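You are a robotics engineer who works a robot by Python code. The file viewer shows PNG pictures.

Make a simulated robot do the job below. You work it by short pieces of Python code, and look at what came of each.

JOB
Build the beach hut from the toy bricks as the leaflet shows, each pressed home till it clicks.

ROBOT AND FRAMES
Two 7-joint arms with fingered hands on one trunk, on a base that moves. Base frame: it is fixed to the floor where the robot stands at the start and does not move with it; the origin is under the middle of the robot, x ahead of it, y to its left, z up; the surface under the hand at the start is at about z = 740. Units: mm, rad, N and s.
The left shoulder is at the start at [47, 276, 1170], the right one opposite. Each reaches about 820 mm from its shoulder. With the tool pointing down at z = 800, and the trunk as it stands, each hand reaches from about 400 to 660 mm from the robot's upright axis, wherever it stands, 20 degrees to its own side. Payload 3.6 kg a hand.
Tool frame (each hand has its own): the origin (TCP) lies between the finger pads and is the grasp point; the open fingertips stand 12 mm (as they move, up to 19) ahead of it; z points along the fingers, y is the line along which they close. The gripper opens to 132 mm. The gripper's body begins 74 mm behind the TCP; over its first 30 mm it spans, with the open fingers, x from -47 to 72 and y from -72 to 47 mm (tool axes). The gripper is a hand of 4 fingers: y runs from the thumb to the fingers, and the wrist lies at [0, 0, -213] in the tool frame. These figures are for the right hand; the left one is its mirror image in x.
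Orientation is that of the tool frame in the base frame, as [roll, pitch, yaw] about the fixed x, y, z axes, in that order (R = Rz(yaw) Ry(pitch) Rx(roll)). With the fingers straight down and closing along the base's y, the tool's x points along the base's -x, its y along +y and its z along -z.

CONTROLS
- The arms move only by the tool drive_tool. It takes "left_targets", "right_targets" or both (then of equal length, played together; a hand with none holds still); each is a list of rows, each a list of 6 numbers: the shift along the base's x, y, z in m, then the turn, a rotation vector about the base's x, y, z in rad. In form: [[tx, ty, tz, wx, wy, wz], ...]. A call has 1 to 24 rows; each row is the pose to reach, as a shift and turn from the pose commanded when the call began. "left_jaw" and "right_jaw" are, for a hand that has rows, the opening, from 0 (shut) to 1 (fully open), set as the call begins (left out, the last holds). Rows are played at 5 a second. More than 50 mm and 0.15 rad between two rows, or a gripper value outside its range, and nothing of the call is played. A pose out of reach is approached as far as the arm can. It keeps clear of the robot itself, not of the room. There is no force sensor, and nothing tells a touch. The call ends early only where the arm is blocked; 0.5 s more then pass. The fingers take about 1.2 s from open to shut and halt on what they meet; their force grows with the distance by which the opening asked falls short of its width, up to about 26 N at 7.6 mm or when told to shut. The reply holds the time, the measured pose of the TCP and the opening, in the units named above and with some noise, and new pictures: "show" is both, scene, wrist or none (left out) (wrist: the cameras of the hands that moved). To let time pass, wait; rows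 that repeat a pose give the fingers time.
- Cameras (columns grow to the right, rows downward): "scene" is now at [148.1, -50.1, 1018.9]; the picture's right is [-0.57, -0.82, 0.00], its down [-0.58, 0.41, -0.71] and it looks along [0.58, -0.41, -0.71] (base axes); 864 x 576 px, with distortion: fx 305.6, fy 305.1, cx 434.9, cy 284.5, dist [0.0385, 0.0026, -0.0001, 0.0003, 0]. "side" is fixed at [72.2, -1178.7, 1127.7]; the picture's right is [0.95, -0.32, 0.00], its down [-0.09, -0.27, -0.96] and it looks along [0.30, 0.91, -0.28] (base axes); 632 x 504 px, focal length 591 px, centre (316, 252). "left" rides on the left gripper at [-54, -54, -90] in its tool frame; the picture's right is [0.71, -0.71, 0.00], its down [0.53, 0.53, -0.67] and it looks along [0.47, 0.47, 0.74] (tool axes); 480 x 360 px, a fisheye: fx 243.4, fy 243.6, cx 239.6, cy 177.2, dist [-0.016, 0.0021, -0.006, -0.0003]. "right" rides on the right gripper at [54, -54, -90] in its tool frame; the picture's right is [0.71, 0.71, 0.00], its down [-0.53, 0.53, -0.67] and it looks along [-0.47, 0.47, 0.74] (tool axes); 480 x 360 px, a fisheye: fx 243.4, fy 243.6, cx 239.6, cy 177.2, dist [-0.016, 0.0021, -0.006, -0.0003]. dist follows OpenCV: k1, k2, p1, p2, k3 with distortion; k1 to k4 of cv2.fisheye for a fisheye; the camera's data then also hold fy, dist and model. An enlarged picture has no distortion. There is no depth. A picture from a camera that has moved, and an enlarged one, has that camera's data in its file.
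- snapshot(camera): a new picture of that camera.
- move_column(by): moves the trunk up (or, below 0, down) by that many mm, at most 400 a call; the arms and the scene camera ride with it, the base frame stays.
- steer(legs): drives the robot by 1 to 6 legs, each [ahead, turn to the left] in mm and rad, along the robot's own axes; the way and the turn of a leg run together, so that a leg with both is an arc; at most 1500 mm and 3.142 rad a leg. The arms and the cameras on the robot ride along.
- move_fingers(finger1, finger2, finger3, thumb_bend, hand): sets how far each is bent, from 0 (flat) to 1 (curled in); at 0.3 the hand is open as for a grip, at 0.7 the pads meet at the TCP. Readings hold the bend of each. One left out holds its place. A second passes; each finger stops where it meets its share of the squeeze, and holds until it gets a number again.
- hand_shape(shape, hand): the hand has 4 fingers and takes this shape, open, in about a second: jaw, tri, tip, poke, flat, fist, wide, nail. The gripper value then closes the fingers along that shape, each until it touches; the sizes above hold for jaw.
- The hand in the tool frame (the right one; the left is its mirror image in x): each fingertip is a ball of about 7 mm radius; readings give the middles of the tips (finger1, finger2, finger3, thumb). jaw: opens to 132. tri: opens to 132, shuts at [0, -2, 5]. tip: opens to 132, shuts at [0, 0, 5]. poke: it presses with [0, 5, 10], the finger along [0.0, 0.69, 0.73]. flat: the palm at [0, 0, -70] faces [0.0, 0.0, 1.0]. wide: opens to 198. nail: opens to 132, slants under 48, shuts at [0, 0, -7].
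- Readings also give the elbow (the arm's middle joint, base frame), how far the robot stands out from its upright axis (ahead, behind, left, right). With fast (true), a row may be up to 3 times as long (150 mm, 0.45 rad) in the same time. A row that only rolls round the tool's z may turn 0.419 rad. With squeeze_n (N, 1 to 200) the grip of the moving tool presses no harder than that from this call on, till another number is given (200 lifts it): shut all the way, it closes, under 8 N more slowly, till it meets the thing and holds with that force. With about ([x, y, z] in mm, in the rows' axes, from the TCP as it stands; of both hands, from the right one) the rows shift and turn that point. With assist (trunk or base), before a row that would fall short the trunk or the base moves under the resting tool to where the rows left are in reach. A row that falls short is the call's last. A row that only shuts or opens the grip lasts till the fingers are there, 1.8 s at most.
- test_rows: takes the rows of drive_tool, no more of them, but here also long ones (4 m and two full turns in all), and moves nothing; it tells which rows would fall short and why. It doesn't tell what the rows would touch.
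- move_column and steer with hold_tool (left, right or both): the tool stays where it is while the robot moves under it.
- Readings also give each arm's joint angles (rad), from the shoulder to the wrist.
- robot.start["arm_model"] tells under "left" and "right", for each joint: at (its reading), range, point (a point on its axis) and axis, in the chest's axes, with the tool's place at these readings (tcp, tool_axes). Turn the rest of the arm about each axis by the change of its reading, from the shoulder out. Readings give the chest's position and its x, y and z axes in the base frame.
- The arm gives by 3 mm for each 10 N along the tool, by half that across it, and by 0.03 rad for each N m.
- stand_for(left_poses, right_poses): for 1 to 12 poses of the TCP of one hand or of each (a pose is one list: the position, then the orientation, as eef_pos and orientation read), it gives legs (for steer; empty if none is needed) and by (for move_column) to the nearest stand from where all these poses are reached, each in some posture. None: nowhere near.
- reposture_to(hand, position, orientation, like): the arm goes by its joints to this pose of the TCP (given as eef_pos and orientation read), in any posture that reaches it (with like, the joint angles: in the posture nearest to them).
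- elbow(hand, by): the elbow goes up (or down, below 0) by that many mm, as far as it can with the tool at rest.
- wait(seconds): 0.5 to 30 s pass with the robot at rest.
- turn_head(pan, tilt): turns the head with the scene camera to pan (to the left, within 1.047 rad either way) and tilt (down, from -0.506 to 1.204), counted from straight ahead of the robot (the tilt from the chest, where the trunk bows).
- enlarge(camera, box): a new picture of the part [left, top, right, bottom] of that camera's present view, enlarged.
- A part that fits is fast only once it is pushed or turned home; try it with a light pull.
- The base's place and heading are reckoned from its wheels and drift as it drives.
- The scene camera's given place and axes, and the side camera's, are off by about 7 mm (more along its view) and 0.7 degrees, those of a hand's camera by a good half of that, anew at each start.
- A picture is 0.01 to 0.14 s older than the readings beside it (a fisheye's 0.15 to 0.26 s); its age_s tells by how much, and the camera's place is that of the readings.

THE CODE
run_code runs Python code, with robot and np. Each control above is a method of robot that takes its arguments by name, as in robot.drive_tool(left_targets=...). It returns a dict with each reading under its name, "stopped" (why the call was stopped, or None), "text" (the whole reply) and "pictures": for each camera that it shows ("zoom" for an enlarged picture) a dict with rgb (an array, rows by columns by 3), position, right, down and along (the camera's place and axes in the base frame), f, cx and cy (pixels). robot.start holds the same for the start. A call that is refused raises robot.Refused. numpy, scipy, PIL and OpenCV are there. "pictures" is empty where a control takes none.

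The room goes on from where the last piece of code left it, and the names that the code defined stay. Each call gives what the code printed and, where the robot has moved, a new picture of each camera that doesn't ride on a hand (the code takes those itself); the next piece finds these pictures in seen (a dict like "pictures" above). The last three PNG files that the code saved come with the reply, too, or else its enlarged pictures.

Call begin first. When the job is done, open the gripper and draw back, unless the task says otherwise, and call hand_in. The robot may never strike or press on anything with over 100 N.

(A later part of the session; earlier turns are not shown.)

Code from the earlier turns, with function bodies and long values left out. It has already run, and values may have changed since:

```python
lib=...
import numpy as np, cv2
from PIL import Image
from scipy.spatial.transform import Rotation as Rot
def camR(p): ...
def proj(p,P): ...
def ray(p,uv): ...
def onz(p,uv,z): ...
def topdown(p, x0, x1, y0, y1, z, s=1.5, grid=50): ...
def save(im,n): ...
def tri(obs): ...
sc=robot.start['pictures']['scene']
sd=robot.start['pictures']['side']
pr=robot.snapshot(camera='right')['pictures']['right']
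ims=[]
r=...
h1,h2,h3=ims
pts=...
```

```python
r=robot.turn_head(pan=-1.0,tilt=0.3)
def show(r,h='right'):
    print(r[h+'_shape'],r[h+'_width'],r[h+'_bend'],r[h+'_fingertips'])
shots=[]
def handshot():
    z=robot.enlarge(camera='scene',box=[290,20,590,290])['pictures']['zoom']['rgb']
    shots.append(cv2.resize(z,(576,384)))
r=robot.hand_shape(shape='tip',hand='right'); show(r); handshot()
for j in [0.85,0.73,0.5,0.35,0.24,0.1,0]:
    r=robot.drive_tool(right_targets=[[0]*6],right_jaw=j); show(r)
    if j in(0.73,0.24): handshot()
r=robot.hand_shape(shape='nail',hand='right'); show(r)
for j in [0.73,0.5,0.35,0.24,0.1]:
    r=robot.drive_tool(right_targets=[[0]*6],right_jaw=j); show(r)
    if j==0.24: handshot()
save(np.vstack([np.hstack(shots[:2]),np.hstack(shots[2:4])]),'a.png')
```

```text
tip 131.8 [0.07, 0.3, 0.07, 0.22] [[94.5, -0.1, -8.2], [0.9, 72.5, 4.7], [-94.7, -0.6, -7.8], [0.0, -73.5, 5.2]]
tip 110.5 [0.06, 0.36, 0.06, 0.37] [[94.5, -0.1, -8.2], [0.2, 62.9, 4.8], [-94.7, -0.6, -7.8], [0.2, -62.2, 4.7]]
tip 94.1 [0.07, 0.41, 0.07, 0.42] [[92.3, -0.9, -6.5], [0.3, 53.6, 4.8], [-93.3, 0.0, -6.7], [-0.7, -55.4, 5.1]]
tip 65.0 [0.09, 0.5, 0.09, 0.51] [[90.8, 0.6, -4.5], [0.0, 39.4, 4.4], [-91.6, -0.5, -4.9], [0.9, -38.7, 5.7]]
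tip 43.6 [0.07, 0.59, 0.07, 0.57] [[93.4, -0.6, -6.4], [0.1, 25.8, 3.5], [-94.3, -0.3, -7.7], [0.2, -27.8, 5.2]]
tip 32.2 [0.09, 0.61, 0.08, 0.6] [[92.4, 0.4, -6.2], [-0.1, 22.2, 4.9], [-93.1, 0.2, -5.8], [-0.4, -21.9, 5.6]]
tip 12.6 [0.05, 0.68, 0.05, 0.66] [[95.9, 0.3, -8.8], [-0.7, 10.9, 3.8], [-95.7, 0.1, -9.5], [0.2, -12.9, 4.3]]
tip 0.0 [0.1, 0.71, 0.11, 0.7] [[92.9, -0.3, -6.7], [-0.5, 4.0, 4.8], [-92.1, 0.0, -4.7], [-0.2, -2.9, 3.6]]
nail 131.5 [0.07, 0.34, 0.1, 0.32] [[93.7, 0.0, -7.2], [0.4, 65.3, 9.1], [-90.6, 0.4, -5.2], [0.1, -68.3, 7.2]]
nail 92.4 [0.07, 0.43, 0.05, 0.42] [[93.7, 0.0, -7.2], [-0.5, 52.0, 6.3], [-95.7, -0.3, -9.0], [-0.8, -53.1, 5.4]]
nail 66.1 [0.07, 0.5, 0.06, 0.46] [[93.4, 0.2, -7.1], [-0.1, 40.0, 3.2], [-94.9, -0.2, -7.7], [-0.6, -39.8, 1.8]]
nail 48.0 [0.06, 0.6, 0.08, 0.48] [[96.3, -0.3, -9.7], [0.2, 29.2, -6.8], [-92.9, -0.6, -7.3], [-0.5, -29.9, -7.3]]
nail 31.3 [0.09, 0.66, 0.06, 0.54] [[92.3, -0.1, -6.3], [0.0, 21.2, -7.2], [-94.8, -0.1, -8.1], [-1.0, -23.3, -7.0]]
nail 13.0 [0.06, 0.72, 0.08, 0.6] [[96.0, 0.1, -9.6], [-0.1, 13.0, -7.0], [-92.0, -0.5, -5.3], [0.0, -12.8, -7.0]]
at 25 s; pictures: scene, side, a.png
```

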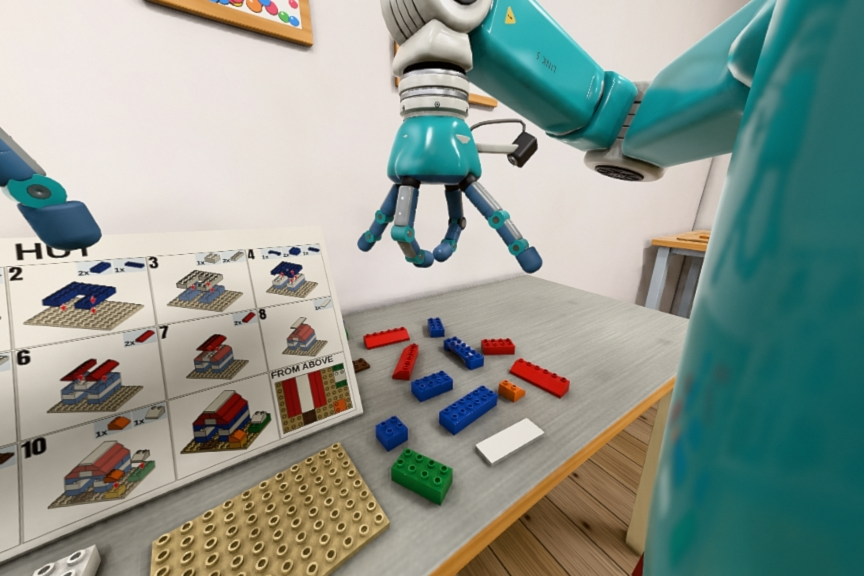

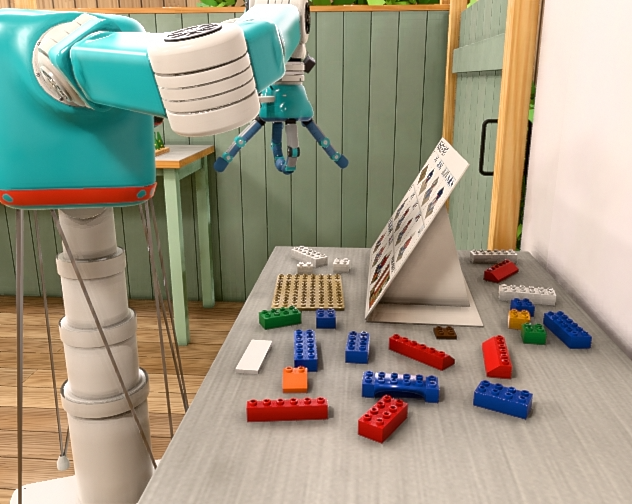

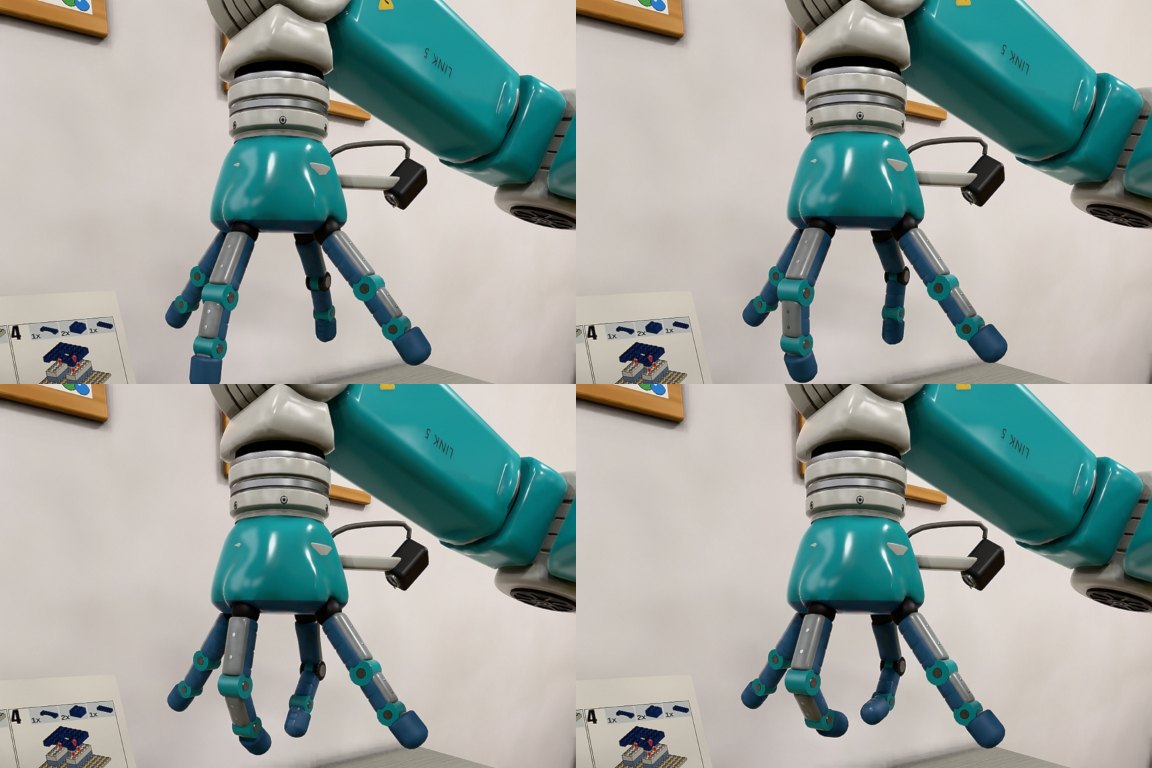

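```python
shots=[]
def handshot():
    z=robot.enlarge(camera='scene',box=[330,130,570,290])['pictures']['zoom']['rgb']
    z2=robot.enlarge(camera='side',box=[215,90,355,190])['pictures']['zoom']['rgb']
    shots.append(np.hstack([cv2.resize(z,(540,360)),cv2.resize(z2,(452,360))]))
r=robot.hand_shape(shape='tip',hand='right'); show(r)
r=robot.move_fingers(finger1=0,finger3=0,hand='right'); show(r)
r=robot.move_fingers(finger2=0.6,thumb_bend=0.6,hand='right'); show(r); handshot()
r=robot.move_fingers(finger2=0.4,thumb_bend=0.4,hand='right'); show(r)
for b in [0.2,0.4,0.5,0.6,0.7,0.8,0.9,1.0]:
    r=robot.move_fingers(finger1=b,hand='right'); show(r)
handshot()
r=robot.move_fingers(finger3=1,hand='right'); show(r)
r=robot.move_fingers(finger2=0.6,thumb_bend=0.6,hand='right'); show(r); handshot()
save(np.vstack(shots),'a.png')
save(robot.snapshot(camera='right')['pictures']['right']['rgb'],'b.png')
```

```text
tip 127.1 [0.05, 0.31, 0.09, 0.32] [[96.0, 0.1, -9.6], [0.4, 71.1, 6.5], [-92.0, -0.5, -5.3], [-0.3, -71.1, 6.5]]
fingers 108.4 [0.0, 0.3, 0.0, 0.3] [[98.3, 0.2, -11.9], [0.4, 71.9, 6.5], [-97.5, -0.7, -10.8], [0.2, -72.5, 4.8]]
fingers 87.8 [0.0, 0.54, 0.0, 0.6] [[98.3, 0.2, -11.9], [-1.3, 31.5, 10.1], [-99.0, 0.2, -13.1], [-0.4, -25.6, 6.2]]
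fingers 99.4 [0.0, 0.4, 0.0, 0.41] [[98.3, 0.2, -11.9], [-0.1, 55.8, 5.1], [-99.0, 0.2, -13.1], [0.7, -55.7, 6.5]]
fingers 85.7 [0.2, 0.4, 0.0, 0.4] [[83.2, -0.3, 0.0], [-0.1, 55.8, 5.1], [-99.0, 0.2, -13.1], [0.7, -55.7, 6.5]]
fingers 67.3 [0.37, 0.4, 0.0, 0.4] [[59.9, -0.2, 6.5], [-0.1, 55.8, 5.1], [-99.0, 0.2, -13.1], [0.7, -55.7, 6.5]]
fingers 54.1 [0.5, 0.4, 0.0, 0.37] [[39.6, -0.6, 4.6], [-0.1, 55.8, 5.1], [-99.0, 0.2, -13.1], [0.7, -55.7, 6.5]]
fingers 46.2 [0.6, 0.4, 0.0, 0.38] [[23.7, 0.3, 5.0], [-0.1, 55.8, 5.1], [-99.0, 0.2, -13.1], [0.7, -55.7, 6.5]]
fingers 42.1 [0.68, 0.4, 0.0, 0.39] [[10.1, 0.4, 6.5], [-0.1, 55.8, 5.1], [-99.0, 0.2, -13.1], [0.7, -55.7, 6.5]]
fingers 42.8 [0.8, 0.4, 0.0, 0.41] [[-5.6, -0.7, -6.9], [-0.1, 55.8, 5.1], [-99.0, 0.2, -13.1], [0.7, -55.7, 6.5]]
fingers 49.5 [0.89, 0.4, 0.0, 0.41] [[-15.0, -0.3, -22.1], [-0.1, 55.8, 5.1], [-99.0, 0.2, -13.1], [0.7, -55.7, 6.5]]
fingers 57.6 [0.99, 0.4, 0.0, 0.41] [[-17.7, -0.1, -37.4], [-0.1, 55.8, 5.1], [-99.0, 0.2, -13.1], [0.7, -55.7, 6.5]]
fingers 58.7 [1.0, 0.4, 0.41, 0.41] [[-16.7, -0.3, -39.3], [-0.1, 55.8, 5.1], [-51.7, 0.1, 13.3], [0.7, -55.7, 6.5]]
fingers 37.3 [1.0, 0.6, 0.78, 0.6] [[-16.1, 0.1, -38.5], [0.0, 23.4, 5.0], [7.1, -0.4, -2.8], [0.3, -22.6, 4.3]]
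at 40 s; pictures: scene, side, a.png, b.png
```

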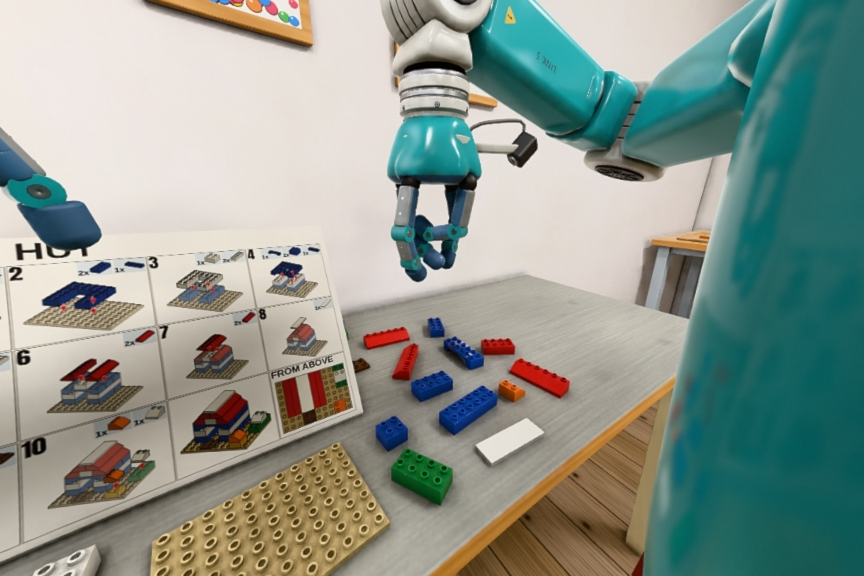

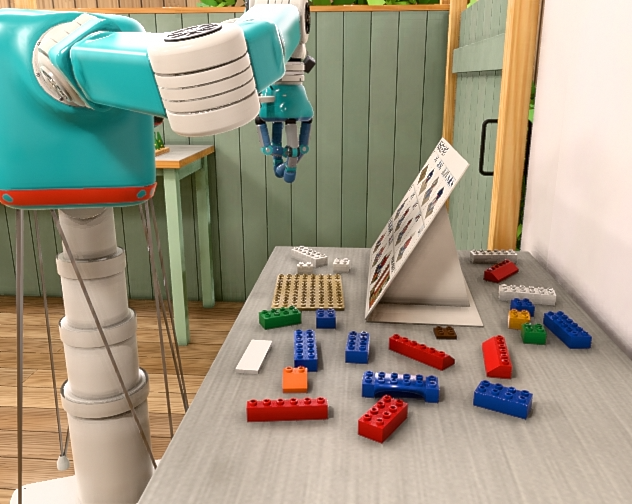

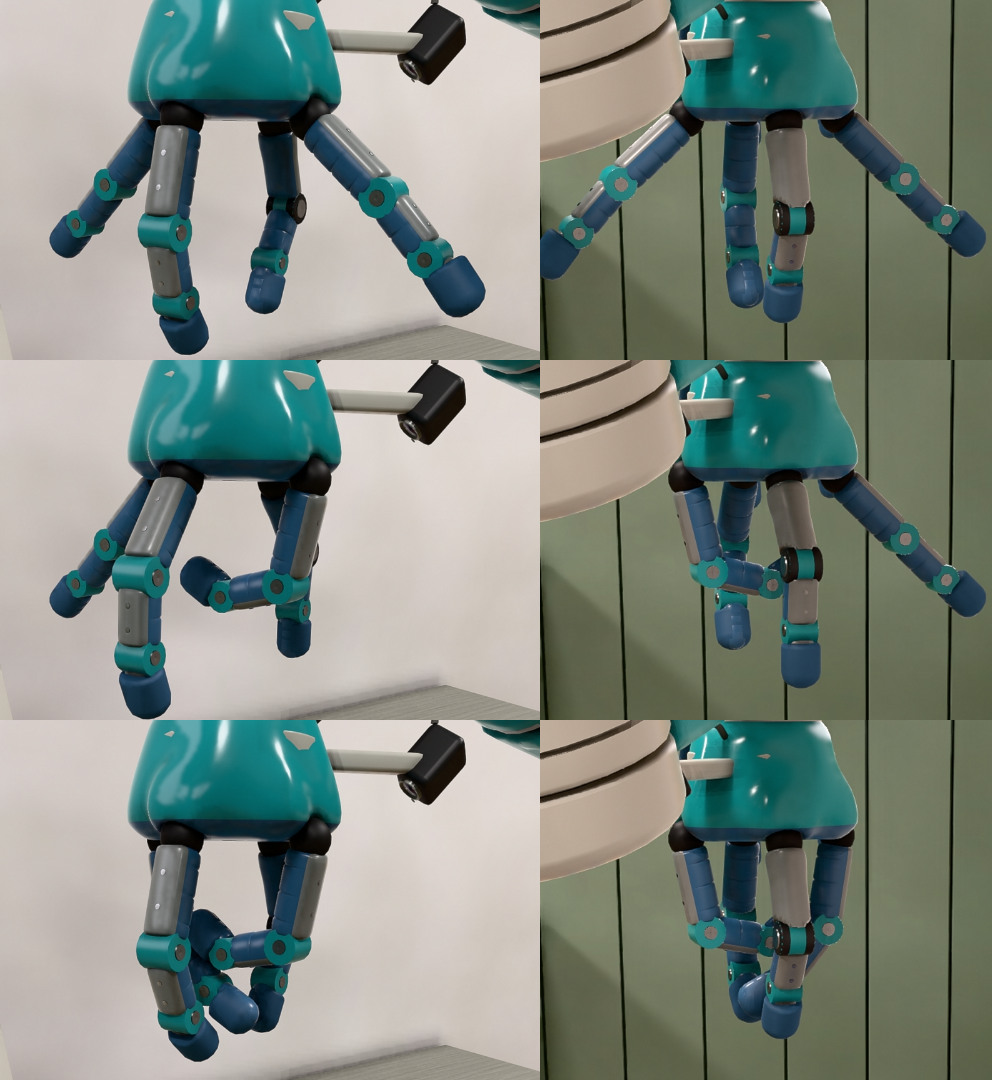

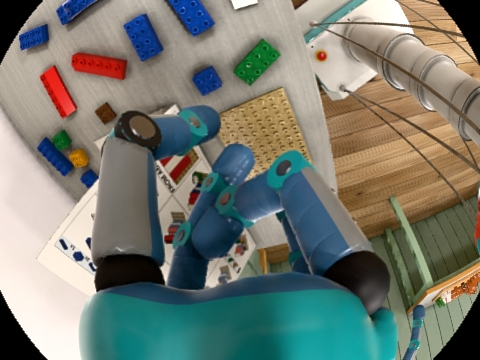

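```python
lib2 = r'''
import time
RD=np.diag([-1.,1,-1])
def Rz(a): return Rot.from_euler('z',a,degrees=True).as_matrix()
def Rdown(psi): return Rz(psi)@RD
S={'r':None}
def upd(r):
    if 'right_eef_pos' in r: S['r']=r
    if r.get('stopped'): print('STOPPED:',r['stopped'])
    return r
def pose(h,r=None):
    r=r or S['r']
    return np.array(r[h+'_eef_pos'],float),Rot.from_euler('xyz',r[h+'_orientation']).as_matrix()
def yawof(R): 
    M=R@RD; return np.degrees(np.arctan2(M[1,0]-M[0,1],M[0,0]+M[1,1]))
def rows_to(h,dp,w,step=40,astep=0.13):
    n=int(max(1,np.ceil(np.linalg.norm(dp)/step),np.ceil(np.linalg.norm(w)/astep)))
    return n
def rel(h,dp,w=(0,0,0),step=40,astep=0.13,jaw=None,hold=0,**kw):
    dp=np.array(dp,float); w=np.array(w,float)
    n=rows_to(h,dp,w,step,astep); done=0; r=None
    while done<n:
        m=min(24-hold,n-done)
        rows=[list(dp*(i+1)/n/1000)+list(w*(i+1)/n) for i in range(m)]
        done+=m
        if done==n: rows+=[rows[-1]]*hold
        a={h+'_targets':rows}; a.update(kw)
        if jaw is not None: a[h+'_jaw']=jaw; jaw=None
        r=upd(robot.drive_tool(**a))
        if r['stopped']: break
    return r
def goto(h,P,R=None,dpsi=None,**kw):
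    p0,R0=pose(h)
    if R is None: w=np.zeros(3)
    else: w=Rot.from_matrix(R@R0.T).as_rotvec()
    if dpsi is not None: w=np.array([0,0,np.radians(dpsi)])
    return rel(h,np.array(P,float)-p0,w,**kw)
def st(h='right'):
    r=S['r']; p,R=pose(h)
    print(h,'t',r['time_s'],'p',p,'psi %.1f'%yawof(R),'z',R[:,2].round(3),'w',r[h+'_width'],'q',r[h+'_joint angles'],'el',r[h+'_elbow'])
def snap(c): return robot.snapshot(camera=c)['pictures'][c]
def zoom(c,box): return robot.enlarge(camera=c,box=[int(round(b)) for b in box])['pictures']['zoom']
def meta(p): return {k:v for k,v in p.items() if k!='rgb'}
'''
open('lib2.py','w').write(lib2); exec(lib2)
r=upd(robot.move_fingers(finger3=0.3,hand='right'))
r=upd(robot.wait(seconds=0.5))
r=upd(robot.hand_shape(shape='jaw',hand='right')); show(r)
r=goto('left',[330,300,1030]); st('left')
r=goto('right',[350,-230,950],Rdown(72)); st()
r=goto('right',[383,-192,830],Rdown(72)); st()
r=upd(robot.turn_head(pan=-0.55,tilt=0.8))
p=snap('right'); save(cv2.resize(p['rgb'],(960,720)),'a.png')
z=zoom('right',[160,60,320,180]); print(meta(p),meta(z),z['rgb'].shape); save(z['rgb'],'b.png')
```

```text
jaw 124.8 [0.33, 0.3, 0.3, 0.32] [[67.1, 0.5, 7.3], [0.4, 71.5, 5.4], [-72.6, -0.2, 5.5], [0.2, -72.1, 6.4]]
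left t 44.7 p [ 332.   302.5 1029.1] psi -0.1 z [-0.002 -0.003 -1.   ] w 132.2 q [1.267, 1.475, -0.902, 2.304, -1.29, 1.649, -0.422] el [187.8, 552.1, 1214.4]
right t 47.2 p [ 350.9 -230.4  949.9] psi 71.9 z [-0.003  0.001 -1.   ] w 132.1 q [1.07, 1.077, -0.89, 2.257, -1.618, 1.73, 1.669] el [259.2, -502.6, 1121.1]
right t 48.6 p [ 381.6 -190.9  830.1] psi 71.8 z [-0.003  0.002 -1.   ] w 132.1 q [0.965, 0.859, -1.107, 2.025, -1.932, 1.578, 1.611] el [277.8, -459.5, 1055.3]
{'position': array([ 415.3, -258.5,  920.2]), 'right': array([-0.8931, -0.4499,  0.002 ]), 'down': array([-0.3331,  0.6641,  0.6693]), 'along': array([-0.3024,  0.5971, -0.743 ]), 'f': 243.4, 'cx': 239.6, 'cy': 177.2, 'fy': 243.6, 'dist': array([-0.016 ,  0.0021, -0.006 , -0.0003]), 'model': 'fisheye', 'age_s': 0.251} {'position': array([ 415.3, -258.5,  920.2]), 'right': array([-0.8931, -0.4499,  0.002 ]), 'down': array([-0.3331,  0.6641,  0.6693]), 'along': array([-0.3024,  0.5971, -0.743 ]), 'f': 640.9, 'cx': 238.6, 'cy': 411.6, 'age_s': 0.251} (480, 480, 3)
at 50 s; pictures: scene, side, a.png, b.png
```

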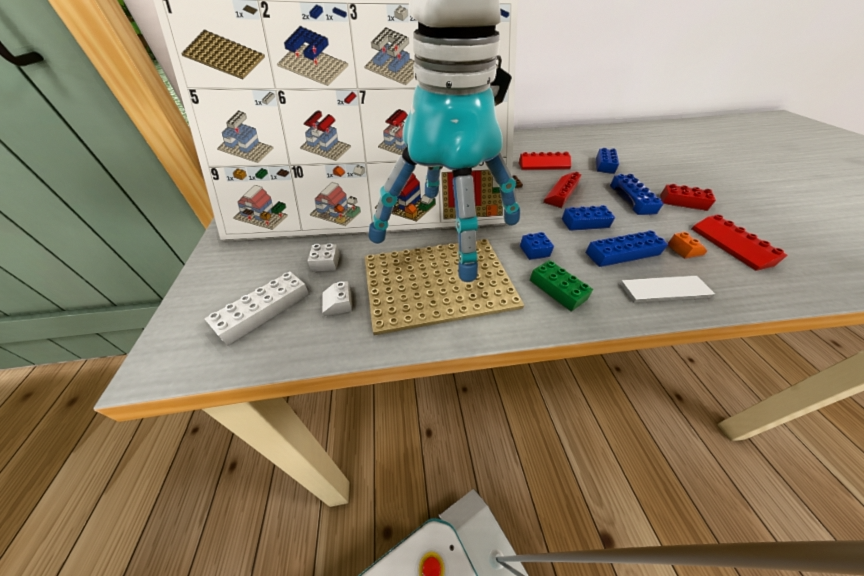

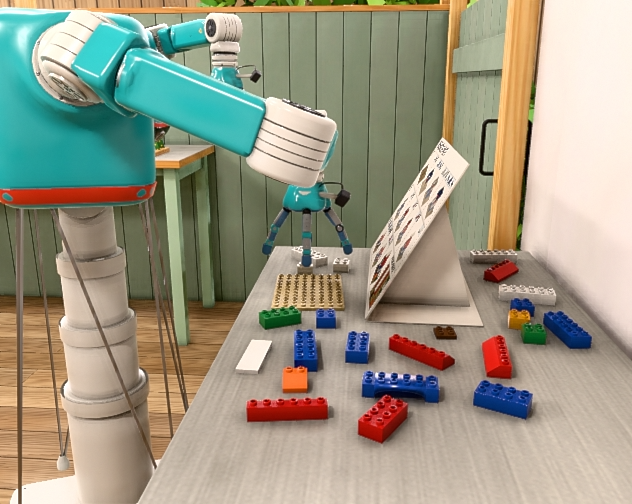

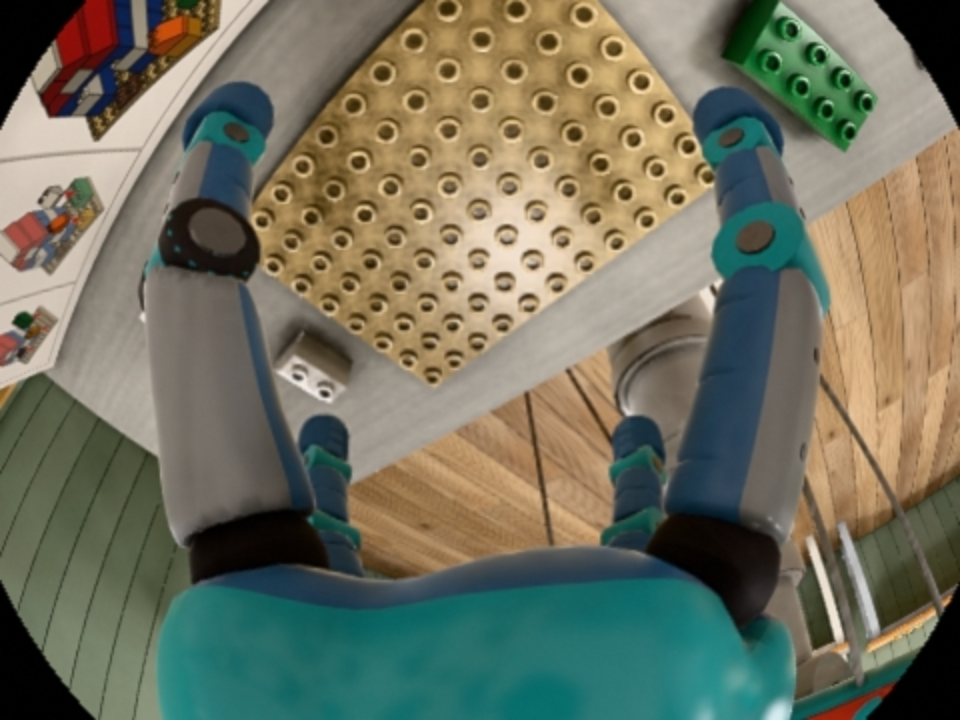

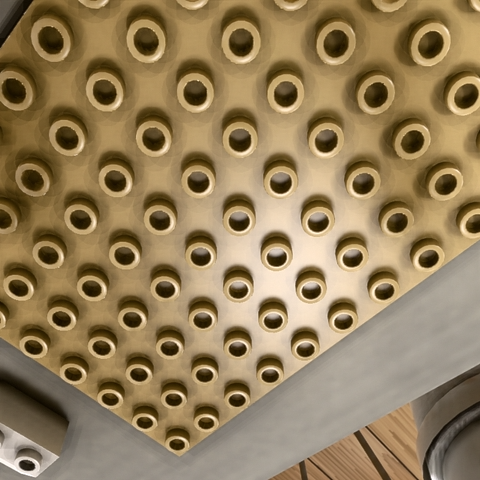

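```python
im=topdown(z,320,450,-230,-80,751,6,grid=10)
save(im,'a.png')
zs=zoom('scene',[355,225,535,345]); save(topdown(zs,280,490,-310,-70,751,4,grid=50),'b.png')
print(meta(zs))
```

```text
{'position': array([ 150.3,  -45. , 1018.8]), 'right': array([-5.216e-01, -8.532e-01,  4.000e-04]), 'down': array([-0.613 ,  0.3744, -0.6957]), 'along': array([ 0.5934, -0.3631, -0.7183]), 'f': 1467.0, 'cx': 384.1, 'cy': 285.7, 'age_s': 0.027}
at 50 s; pictures: a.png, b.png
```

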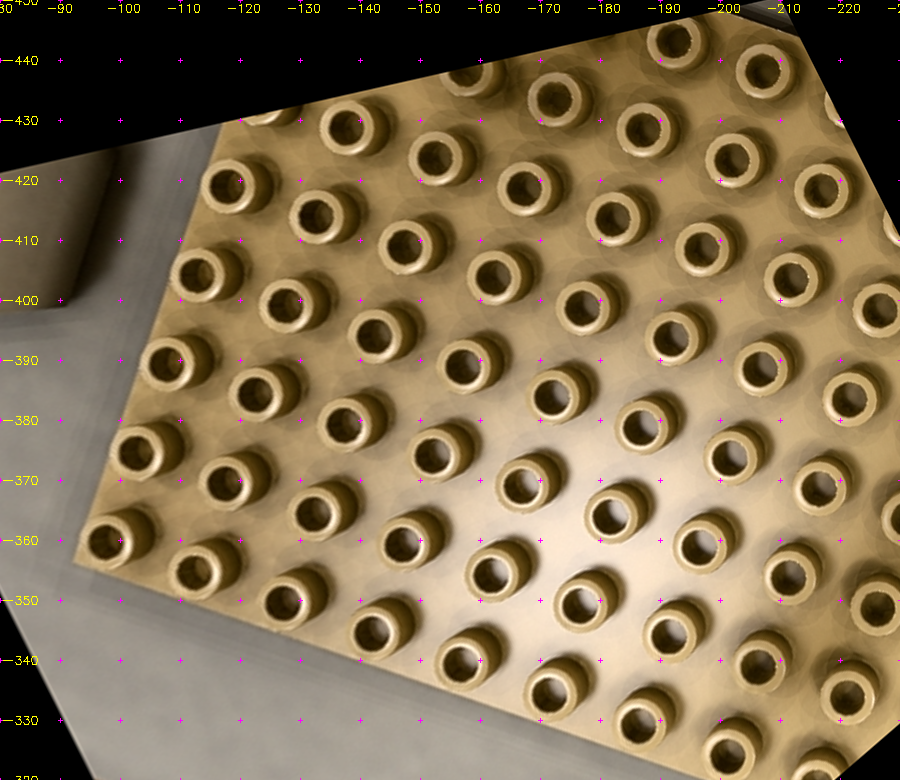

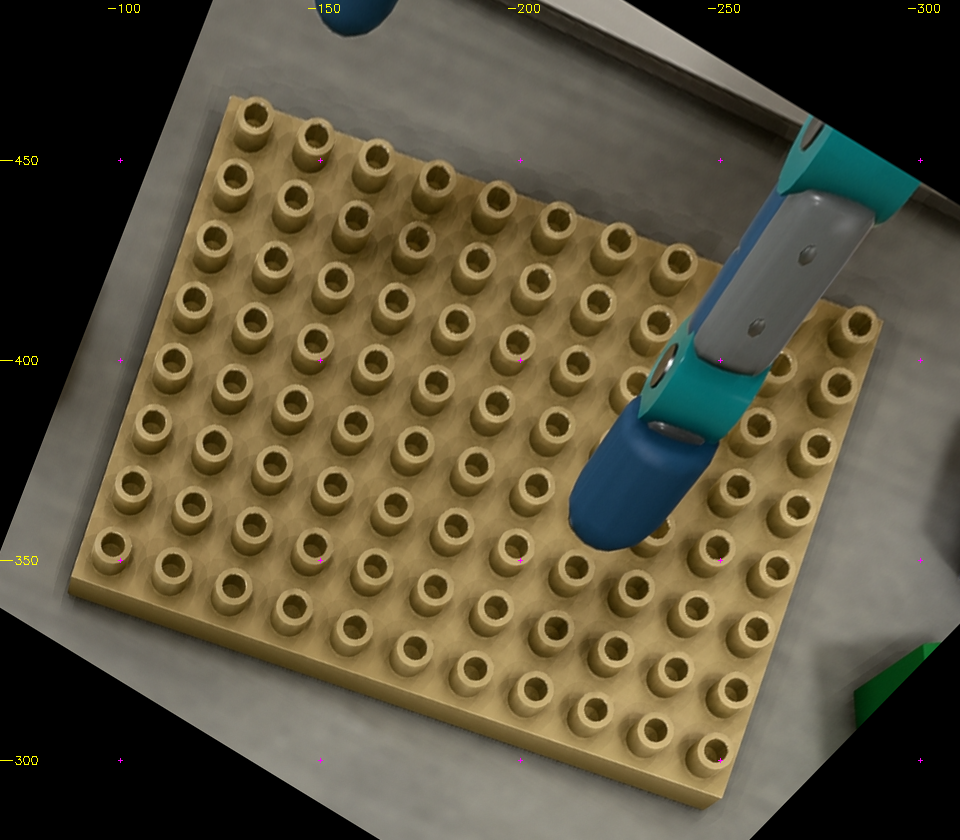

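```python
lib3 = r'''
from scipy.optimize import least_squares
PITCH=16.0; RIN=2.85; ROUT=4.65
def gray(p):
    if 'g' not in p: p['g']=np.log(p['rgb'].astype(np.float32).sum(2)+25.0)
    return p['g']
_K={}
def ringk(s):
    if s not in _K:
        n=int(6*s); y,x=np.mgrid[-n:n+1,-n:n+1]/s; r=np.hypot(x,y)+1e-9
        w=np.exp(-(r-RIN)**2/(2*0.22**2))/RIN-0.5*np.exp(-(r-ROUT)**2/(2*0.22**2))/ROUT
        w/=np.abs(w).sum(); _K[s]=((w*x/r).astype(np.float32),(w*y/r).astype(np.float32))
    return _K[s]
def findring(p,C,ex,ey,search=3.0,s=6):
    n=int((search+6.5)*s); a=np.arange(-n,n+1)/s
    P=C+a[None,:,None]*ex+a[:,None,None]*ey
    uv=proj(p,P).astype(np.float32); H,W=p['rgb'].shape[:2]
    m=int(4.7*s); cu=uv[n-m:n+m+1,n-m:n+m+1]
    if cu[...,0].min()<0 or cu[...,1].min()<0 or cu[...,0].max()>W-1 or cu[...,1].max()>H-1: return None
    g=cv2.remap(gray(p),uv[...,0],uv[...,1],cv2.INTER_CUBIC,borderMode=cv2.BORDER_REPLICATE)
    g=cv2.GaussianBlur(g,(0,0),0.17*s)
    gx=cv2.Sobel(g,cv2.CV_32F,1,0)/8*s; gy=cv2.Sobel(g,cv2.CV_32F,0,1)/8*s
    mg=np.hypot(gx,gy)+0.25
    kx,ky=ringk(s)
    sc=cv2.filter2D(gx/mg,-1,kx)+cv2.filter2D(gy/mg,-1,ky)
    k=int(search*s); sub=sc[n-k:n+k+1,n-k:n+k+1]
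    i,j=np.unravel_index(sub.argmax(),sub.shape)
    if i in(0,2*k) or j in (0,2*k): return None
    def q(a,b,c): return 0.5*(a-c)/(a-2*b+c-1e-12)
    di=q(sub[i-1,j],sub[i,j],sub[i+1,j]); dj=q(sub[i,j-1],sub[i,j],sub[i,j+1])
    off=np.array([j+dj-k,i+di-k])/s
    return C+off[0]*ex+off[1]*ey,float(sub[i,j]),off
def detect(p,pts,T,search=3.0,thr=0.2):
    t,R=T; out=[]
    for k,q in enumerate(pts):
        f=findring(p,t+R@q,R[:,0],R[:,1],search)
        if f is not None and f[1]>thr: out.append((k,proj(p,f[0]),f[1],f[2]))
    return out
def pert(T,x):
    return (T[0]+x[:3],Rot.from_rotvec(x[3:6]).as_matrix()@T[1])
def fitpose(obs,pts,T,free=(0,1,2,3,4,5),prior=None):
    # obs: list of (p,dets); residual in mm at the object's distance
    free=list(free)
    def res(y,raw=False):
        x=np.zeros(6); x[free]=y; t,R=pert(T,x); o=[]
        for p,d in obs:
            if not d: continue
            P=t+pts[[a[0] for a in d]]@R.T
            dist=np.linalg.norm(P-p['position'],axis=1)[:,None]
            o.append(((proj(p,P)-np.array([a[1] for a in d]))*dist/p['f']).ravel())
        o=np.concatenate(o)
        if prior is not None and not raw: o=np.concatenate([o,0.1*x/np.array(prior)])
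        return o
    s=least_squares(res,np.zeros(len(free)),loss='cauchy',f_scale=0.15,x_scale=np.array([1,1,1,.01,.01,.01])[free])
    x=np.zeros(6); x[free]=s.x
    e=np.linalg.norm(res(s.x,True).reshape(-1,2),axis=1)
    return pert(T,x),e
def gridpts(nx,ny,z=0.,pitch=None):
    pitch=pitch or PITCH
    return np.array([[(i-(nx-1)/2)*pitch,(j-(ny-1)/2)*pitch,z] for i in range(nx) for j in range(ny)])
def circles(p,pts,T,im=None,col=(0,255,0),sc=1):
    im=cv2.resize(p['rgb'],None,fx=sc,fy=sc,interpolation=cv2.INTER_CUBIC) if im is None else im
    a=np.linspace(0,2*np.pi,24); c=np.stack([np.cos(a),np.sin(a),0*a],1)*RIN
    for q in pts:
        uv=proj(p,T[0]+(q+c)@T[1].T)
        if np.abs(uv).max()<3000: cv2.polylines(im,[(((uv+.5)*sc-.5)*16).astype(np.int32)],False,col,1,cv2.LINE_AA,4)
    return im
def zoomat(c,p,P,half):
    uv=proj(p,P); H,W=p['rgb'].shape[:2]
    u=np.clip(uv[0],half,W-half); v=np.clip(uv[1],half,H-half)
    return zoom(c,[u-half,v-half,u+half,v+half])
'''
open('lib3.py','w').write(lib3); exec(lib3)
for i in range(4):
    r=upd(robot.wait(seconds=0.5)); p=snap('right'); print(r['right_eef_pos'],r['right_orientation'],p['position'],p['right'])
PL=gridpts(11,8)   # plate frame: x along the columns (to the right), y to the back, origin: middle of stud tops
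a=-108.2
T=(np.array([360,-97.5,751.])-Rz(a)@PL[0]*15.6/16,Rz(a))
t0=time.time()
d=detect(z,PL*15.6/16,T,search=4)
print(len(d),time.time()-t0,np.round([x[2] for x in d],2))
T1,e=fitpose([(z,d)],PL,T); print(T1[0],Rot.from_matrix(T1[1]).as_euler('xyz',degrees=True),np.median(e),e.max())
save(circles(z,PL,T1,sc=2),'a.png')
T=(np.array([353.3,-98.1,751.])-Rz(a)@PL[0],Rz(a))
d=detect(zs,PL,T,search=4)
print(len(d),np.round([x[2] for x in d],2))
T2,e=fitpose([(zs,d)],PL,T); print(T2[0],Rot.from_matrix(T2[1]).as_euler('xyz',degrees=True),np.median(e),e.max())
save(circles(zs,PL,T2),'b.png')
```

```text
[381.6, -191.3, 830.5] [3.14, 0.001, -1.889] [ 415.2 -258.5  920.2] [-0.8931 -0.4499  0.002 ]
[381.5, -191.2, 830.4] [3.14, 0.001, -1.889] [ 415.2 -258.5  920.2] [-0.8931 -0.4499  0.002 ]
[381.5, -191.2, 830.5] [3.14, 0.001, -1.889] [ 415.2 -258.5  920.2] [-0.8931 -0.4499  0.002 ]
[381.6, -191.2, 830.4] [3.14, 0.001, -1.889] [ 415.2 -258.5  920.2] [-0.8931 -0.4499  0.002 ]
56 1.0653343200683594 [0.73 0.76 0.77 0.76 0.77 0.74 0.73 0.75 0.76 0.77 0.7  0.69 0.72 0.74
 0.76 0.76 0.63 0.58 0.61 0.69 0.74 0.76 0.76 0.56 0.48 0.46 0.57 0.7
 0.74 0.77 0.56 0.44 0.41 0.5  0.68 0.73 0.76 0.78 0.61 0.51 0.47 0.54
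 0.68 0.73 0.75 0.7  0.68 0.67 0.67 0.73 0.75 0.74 0.75 0.76 0.76 0.76]
[ 385.62925999 -187.97666962  747.71624953] [  -0.11123135   -0.2738345  -108.84223845] 0.03084553879170525 0.1167015551491134
81 [0.71 0.72 0.73 0.73 0.73 0.73 0.74 0.7  0.72 0.73 0.74 0.73 0.74 0.72
 0.73 0.71 0.73 0.72 0.73 0.74 0.73 0.75 0.71 0.71 0.72 0.71 0.73 0.73
 0.73 0.74 0.7  0.71 0.71 0.72 0.71 0.73 0.72 0.73 0.74 0.74 0.69 0.71
 0.71 0.71 0.72 0.73 0.72 0.74 0.69 0.71 0.71 0.72 0.71 0.7  0.73 0.73
 0.71 0.72 0.7  0.43 0.71 0.73 0.69 0.72 0.74 0.36 0.7  0.7  0.72 0.72
 0.71 0.72 0.43 0.69 0.69 0.71 0.7  0.7  0.71 0.72 0.72]
[ 381.57896898 -191.67206485  750.84481083] [   0.47365149    0.55406183 -108.42120886] 0.013722169882895022 0.20033301482790544
at 52 s; pictures: scene, side, a.png, b.png
```

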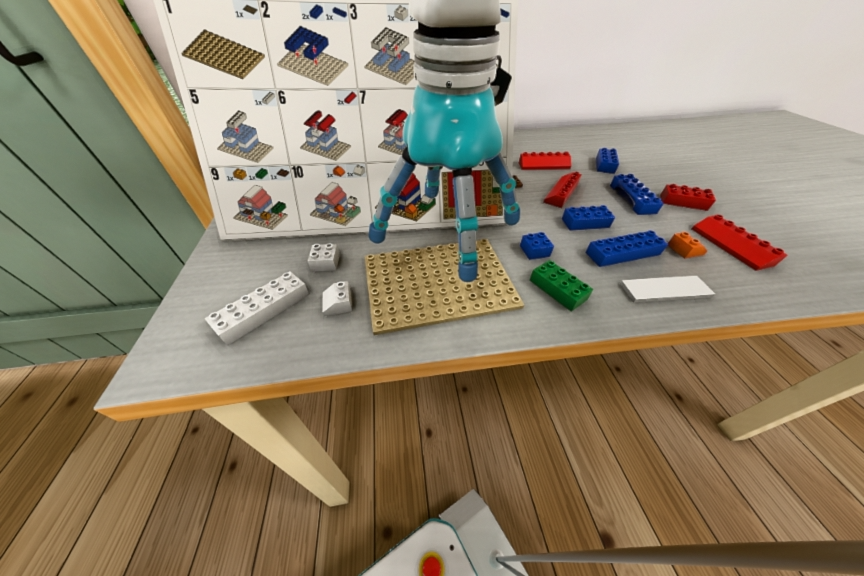

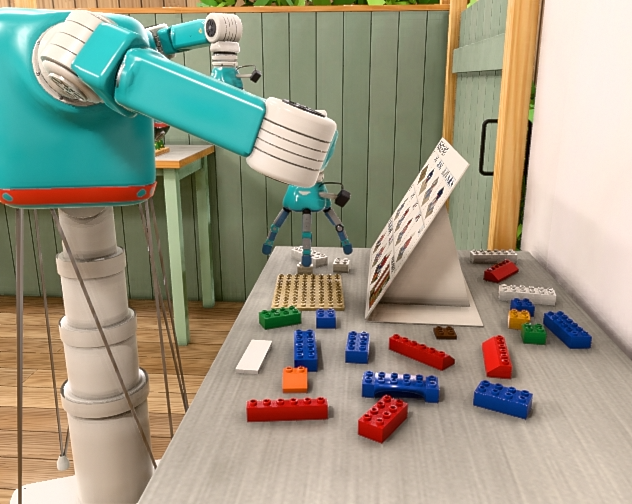

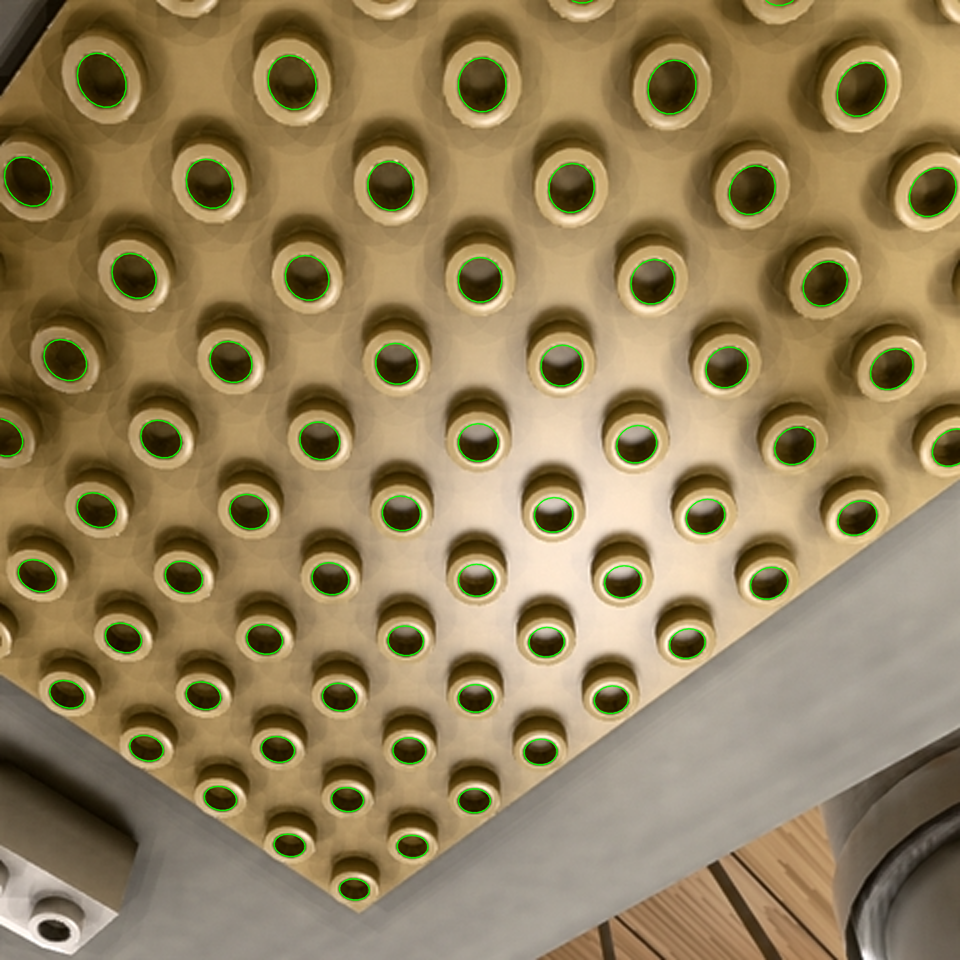

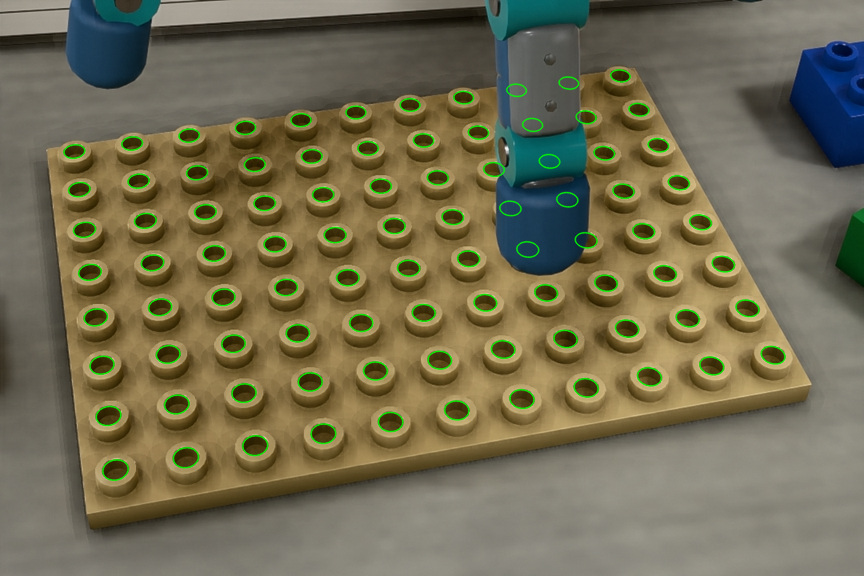

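```python
Tpl=T1
views=[]
def calview(h,Tg):
    r=upd(robot.wait(seconds=0.5)); p=snap(h)
    z=zoomat(h,p,Tg[0],95)
    z['tool']=pose(h); z['q']=r[h+'_joint angles']
    return z
def tiltR(psi,ax,ay): return Rot.from_rotvec(np.radians([ax,ay,0])).as_matrix()@Rdown(psi)
for P,Rr in [([383,-192,830],Rdown(72)),([383,-192,800],Rdown(72)),([360,-150,810],Rdown(40)),([380,-220,810],tiltR(72,15,0)),([380,-180,810],tiltR(72,-15,0)),
             ([380,-190,810],tiltR(110,0,-12)),([370,-190,810],tiltR(140,0,10)),([385,-190,800],Rdown(162)),([365,-230,830],Rdown(162)),([385,-190,800],Rdown(210)),([385,-190,800],Rdown(252)),([400,-160,830],Rdown(252))]:
    r=goto('right',P,Rr)
    views.append(calview('right',Tpl)); st()
    if r['stopped']: break
```

```text
right t 53.0 p [ 384.6 -192.4  831. ] psi 72.2 z [ 0.003 -0.004 -1.   ] w 132.1 q [0.97, 0.86, -1.108, 2.023, -1.937, 1.58, 1.6] el [275.9, -461.6, 1054.3]
right t 54.2 p [ 382.6 -191.1  798.8] psi 71.8 z [-0.002  0.001 -1.   ] w 132.1 q [0.922, 0.834, -1.143, 1.974, -1.995, 1.529, 1.583] el [270.1, -456.1, 1036.3]
right t 56.0 p [ 359.3 -150.8  809.4] psi 40.2 z [ 0.002 -0.001 -1.   ] w 132.1 q [0.888, 0.707, -1.084, 2.026, -2.058, 1.665, 2.239] el [274.1, -428.2, 1011.3]
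right t 58.0 p [ 380.5 -220.8  809.8] psi 72.1 z [ 0.003  0.259 -0.966] w 132.1 q [0.754, 1.038, -0.976, 2.033, -1.852, 1.285, 1.361] el [217.9, -513.9, 1045.6]
right t 60.0 p [ 380.2 -178.8  809.8] psi 71.9 z [-0.001 -0.259 -0.966] w 132.1 q [1.073, 0.672, -1.269, 1.904, -2.005, 1.766, 1.73] el [312.5, -404.1, 1048.7]
right t 62.0 p [ 378.4 -187.7  813. ] psi 110.2 z [ 0.205  0.003 -0.979] w 132.1 q [1.025, 0.916, -1.318, 2.164, -2.185, 1.419, 1.136] el [272.8, -471.3, 1067.2]
right t 63.9 p [ 370.3 -192.5  808.8] psi 140.1 z [-0.173  0.002 -0.985] w 132.1 q [1.131, 0.873, -1.354, 1.894, -1.7, 1.412, 0.361] el [296.3, -450.7, 1088.9]
right t 65.5 p [ 385.  -190.4  799.5] psi 161.6 z [ 0.004 -0.003 -1.   ] w 132.1 q [1.136, 0.888, -1.407, 1.972, -1.899, 1.337, 0.098] el [296.7, -453.3, 1091.3]
right t 67.0 p [ 366.8 -230.   829. ] psi 161.8 z [-0.004  0.002 -1.   ] w 132.1 q [1.134, 1.058, -1.374, 2.115, -1.845, 1.342, 0.061] el [268.2, -493.4, 1116.1]
right t 69.3 p [ 384.  -188.7  802.3] psi -149.6 z [-0.002 -0.002 -1.   ] w 132.1 q [1.189, 0.894, -1.464, 1.977, -1.869, 1.293, -0.738] el [301.3, -452.2, 1102.1]
right t 71.5 p [ 384.9 -190.   798.5] psi -108.1 z [ 0.001  0.011 -1.   ] w 132.1 q [1.241, 0.904, -1.545, 1.972, -1.85, 1.218, -1.456] el [301.8, -452.6, 1119.1]
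right t 72.8 p [ 400.3 -159.8  830.4] psi -108.2 z [-0.003 -0.006 -1.   ] w 132.1 q [1.321, 0.822, -1.503, 1.915, -1.766, 1.295, -1.442] el [322.2, -420.8, 1130.9]
at 73 s; pictures: scene, side, 122_zoom.png, 126_zoom.png, 130_zoom.png
```

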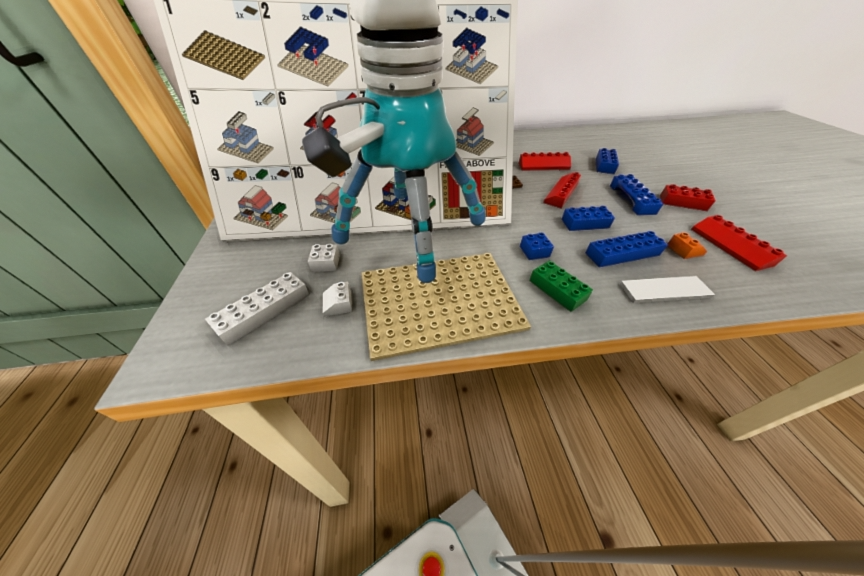

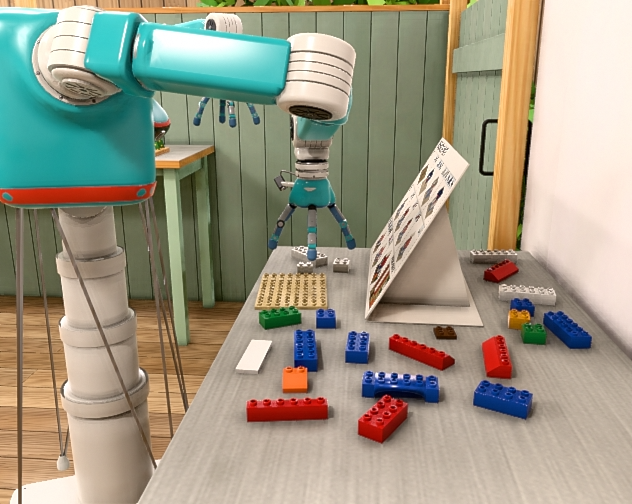

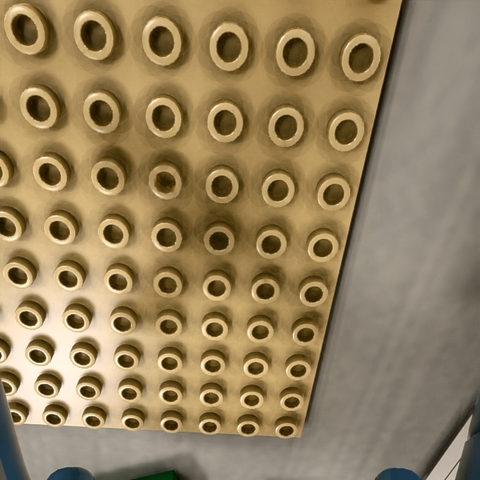

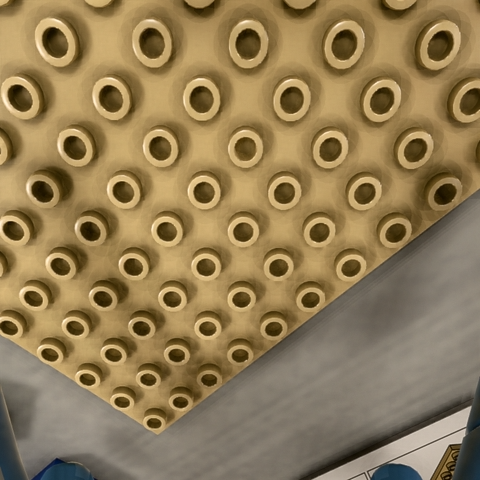

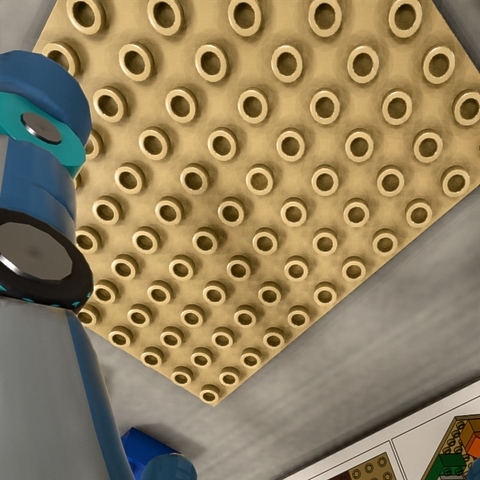

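```python
zs2=zoom('scene',[355,245,535,365])
a=-108.4
c=onz(zs2,np.array([0,0.]),751)
im=topdown(zs2,260,470,-310,-70,751,4,grid=50); save(im,'b.png')
tiles=[]
for v in views:
    t=topdown(v,260,490,-310,-70,748,1.4,grid=0)
    for q in PL[[0,7,80,87]]:
        w=Tpl[0]+Tpl[1]@q; cv2.circle(t,(int((-70-w[1])*1.4),int((490-w[0])*1.4)),6,(255,0,0),1)
    tiles.append(t)
save(np.vstack([np.hstack(tiles[i:i+4]) for i in (0,4,8)]),'a.png')
```

```text
at 73 s; pictures: b.png, a.png
```

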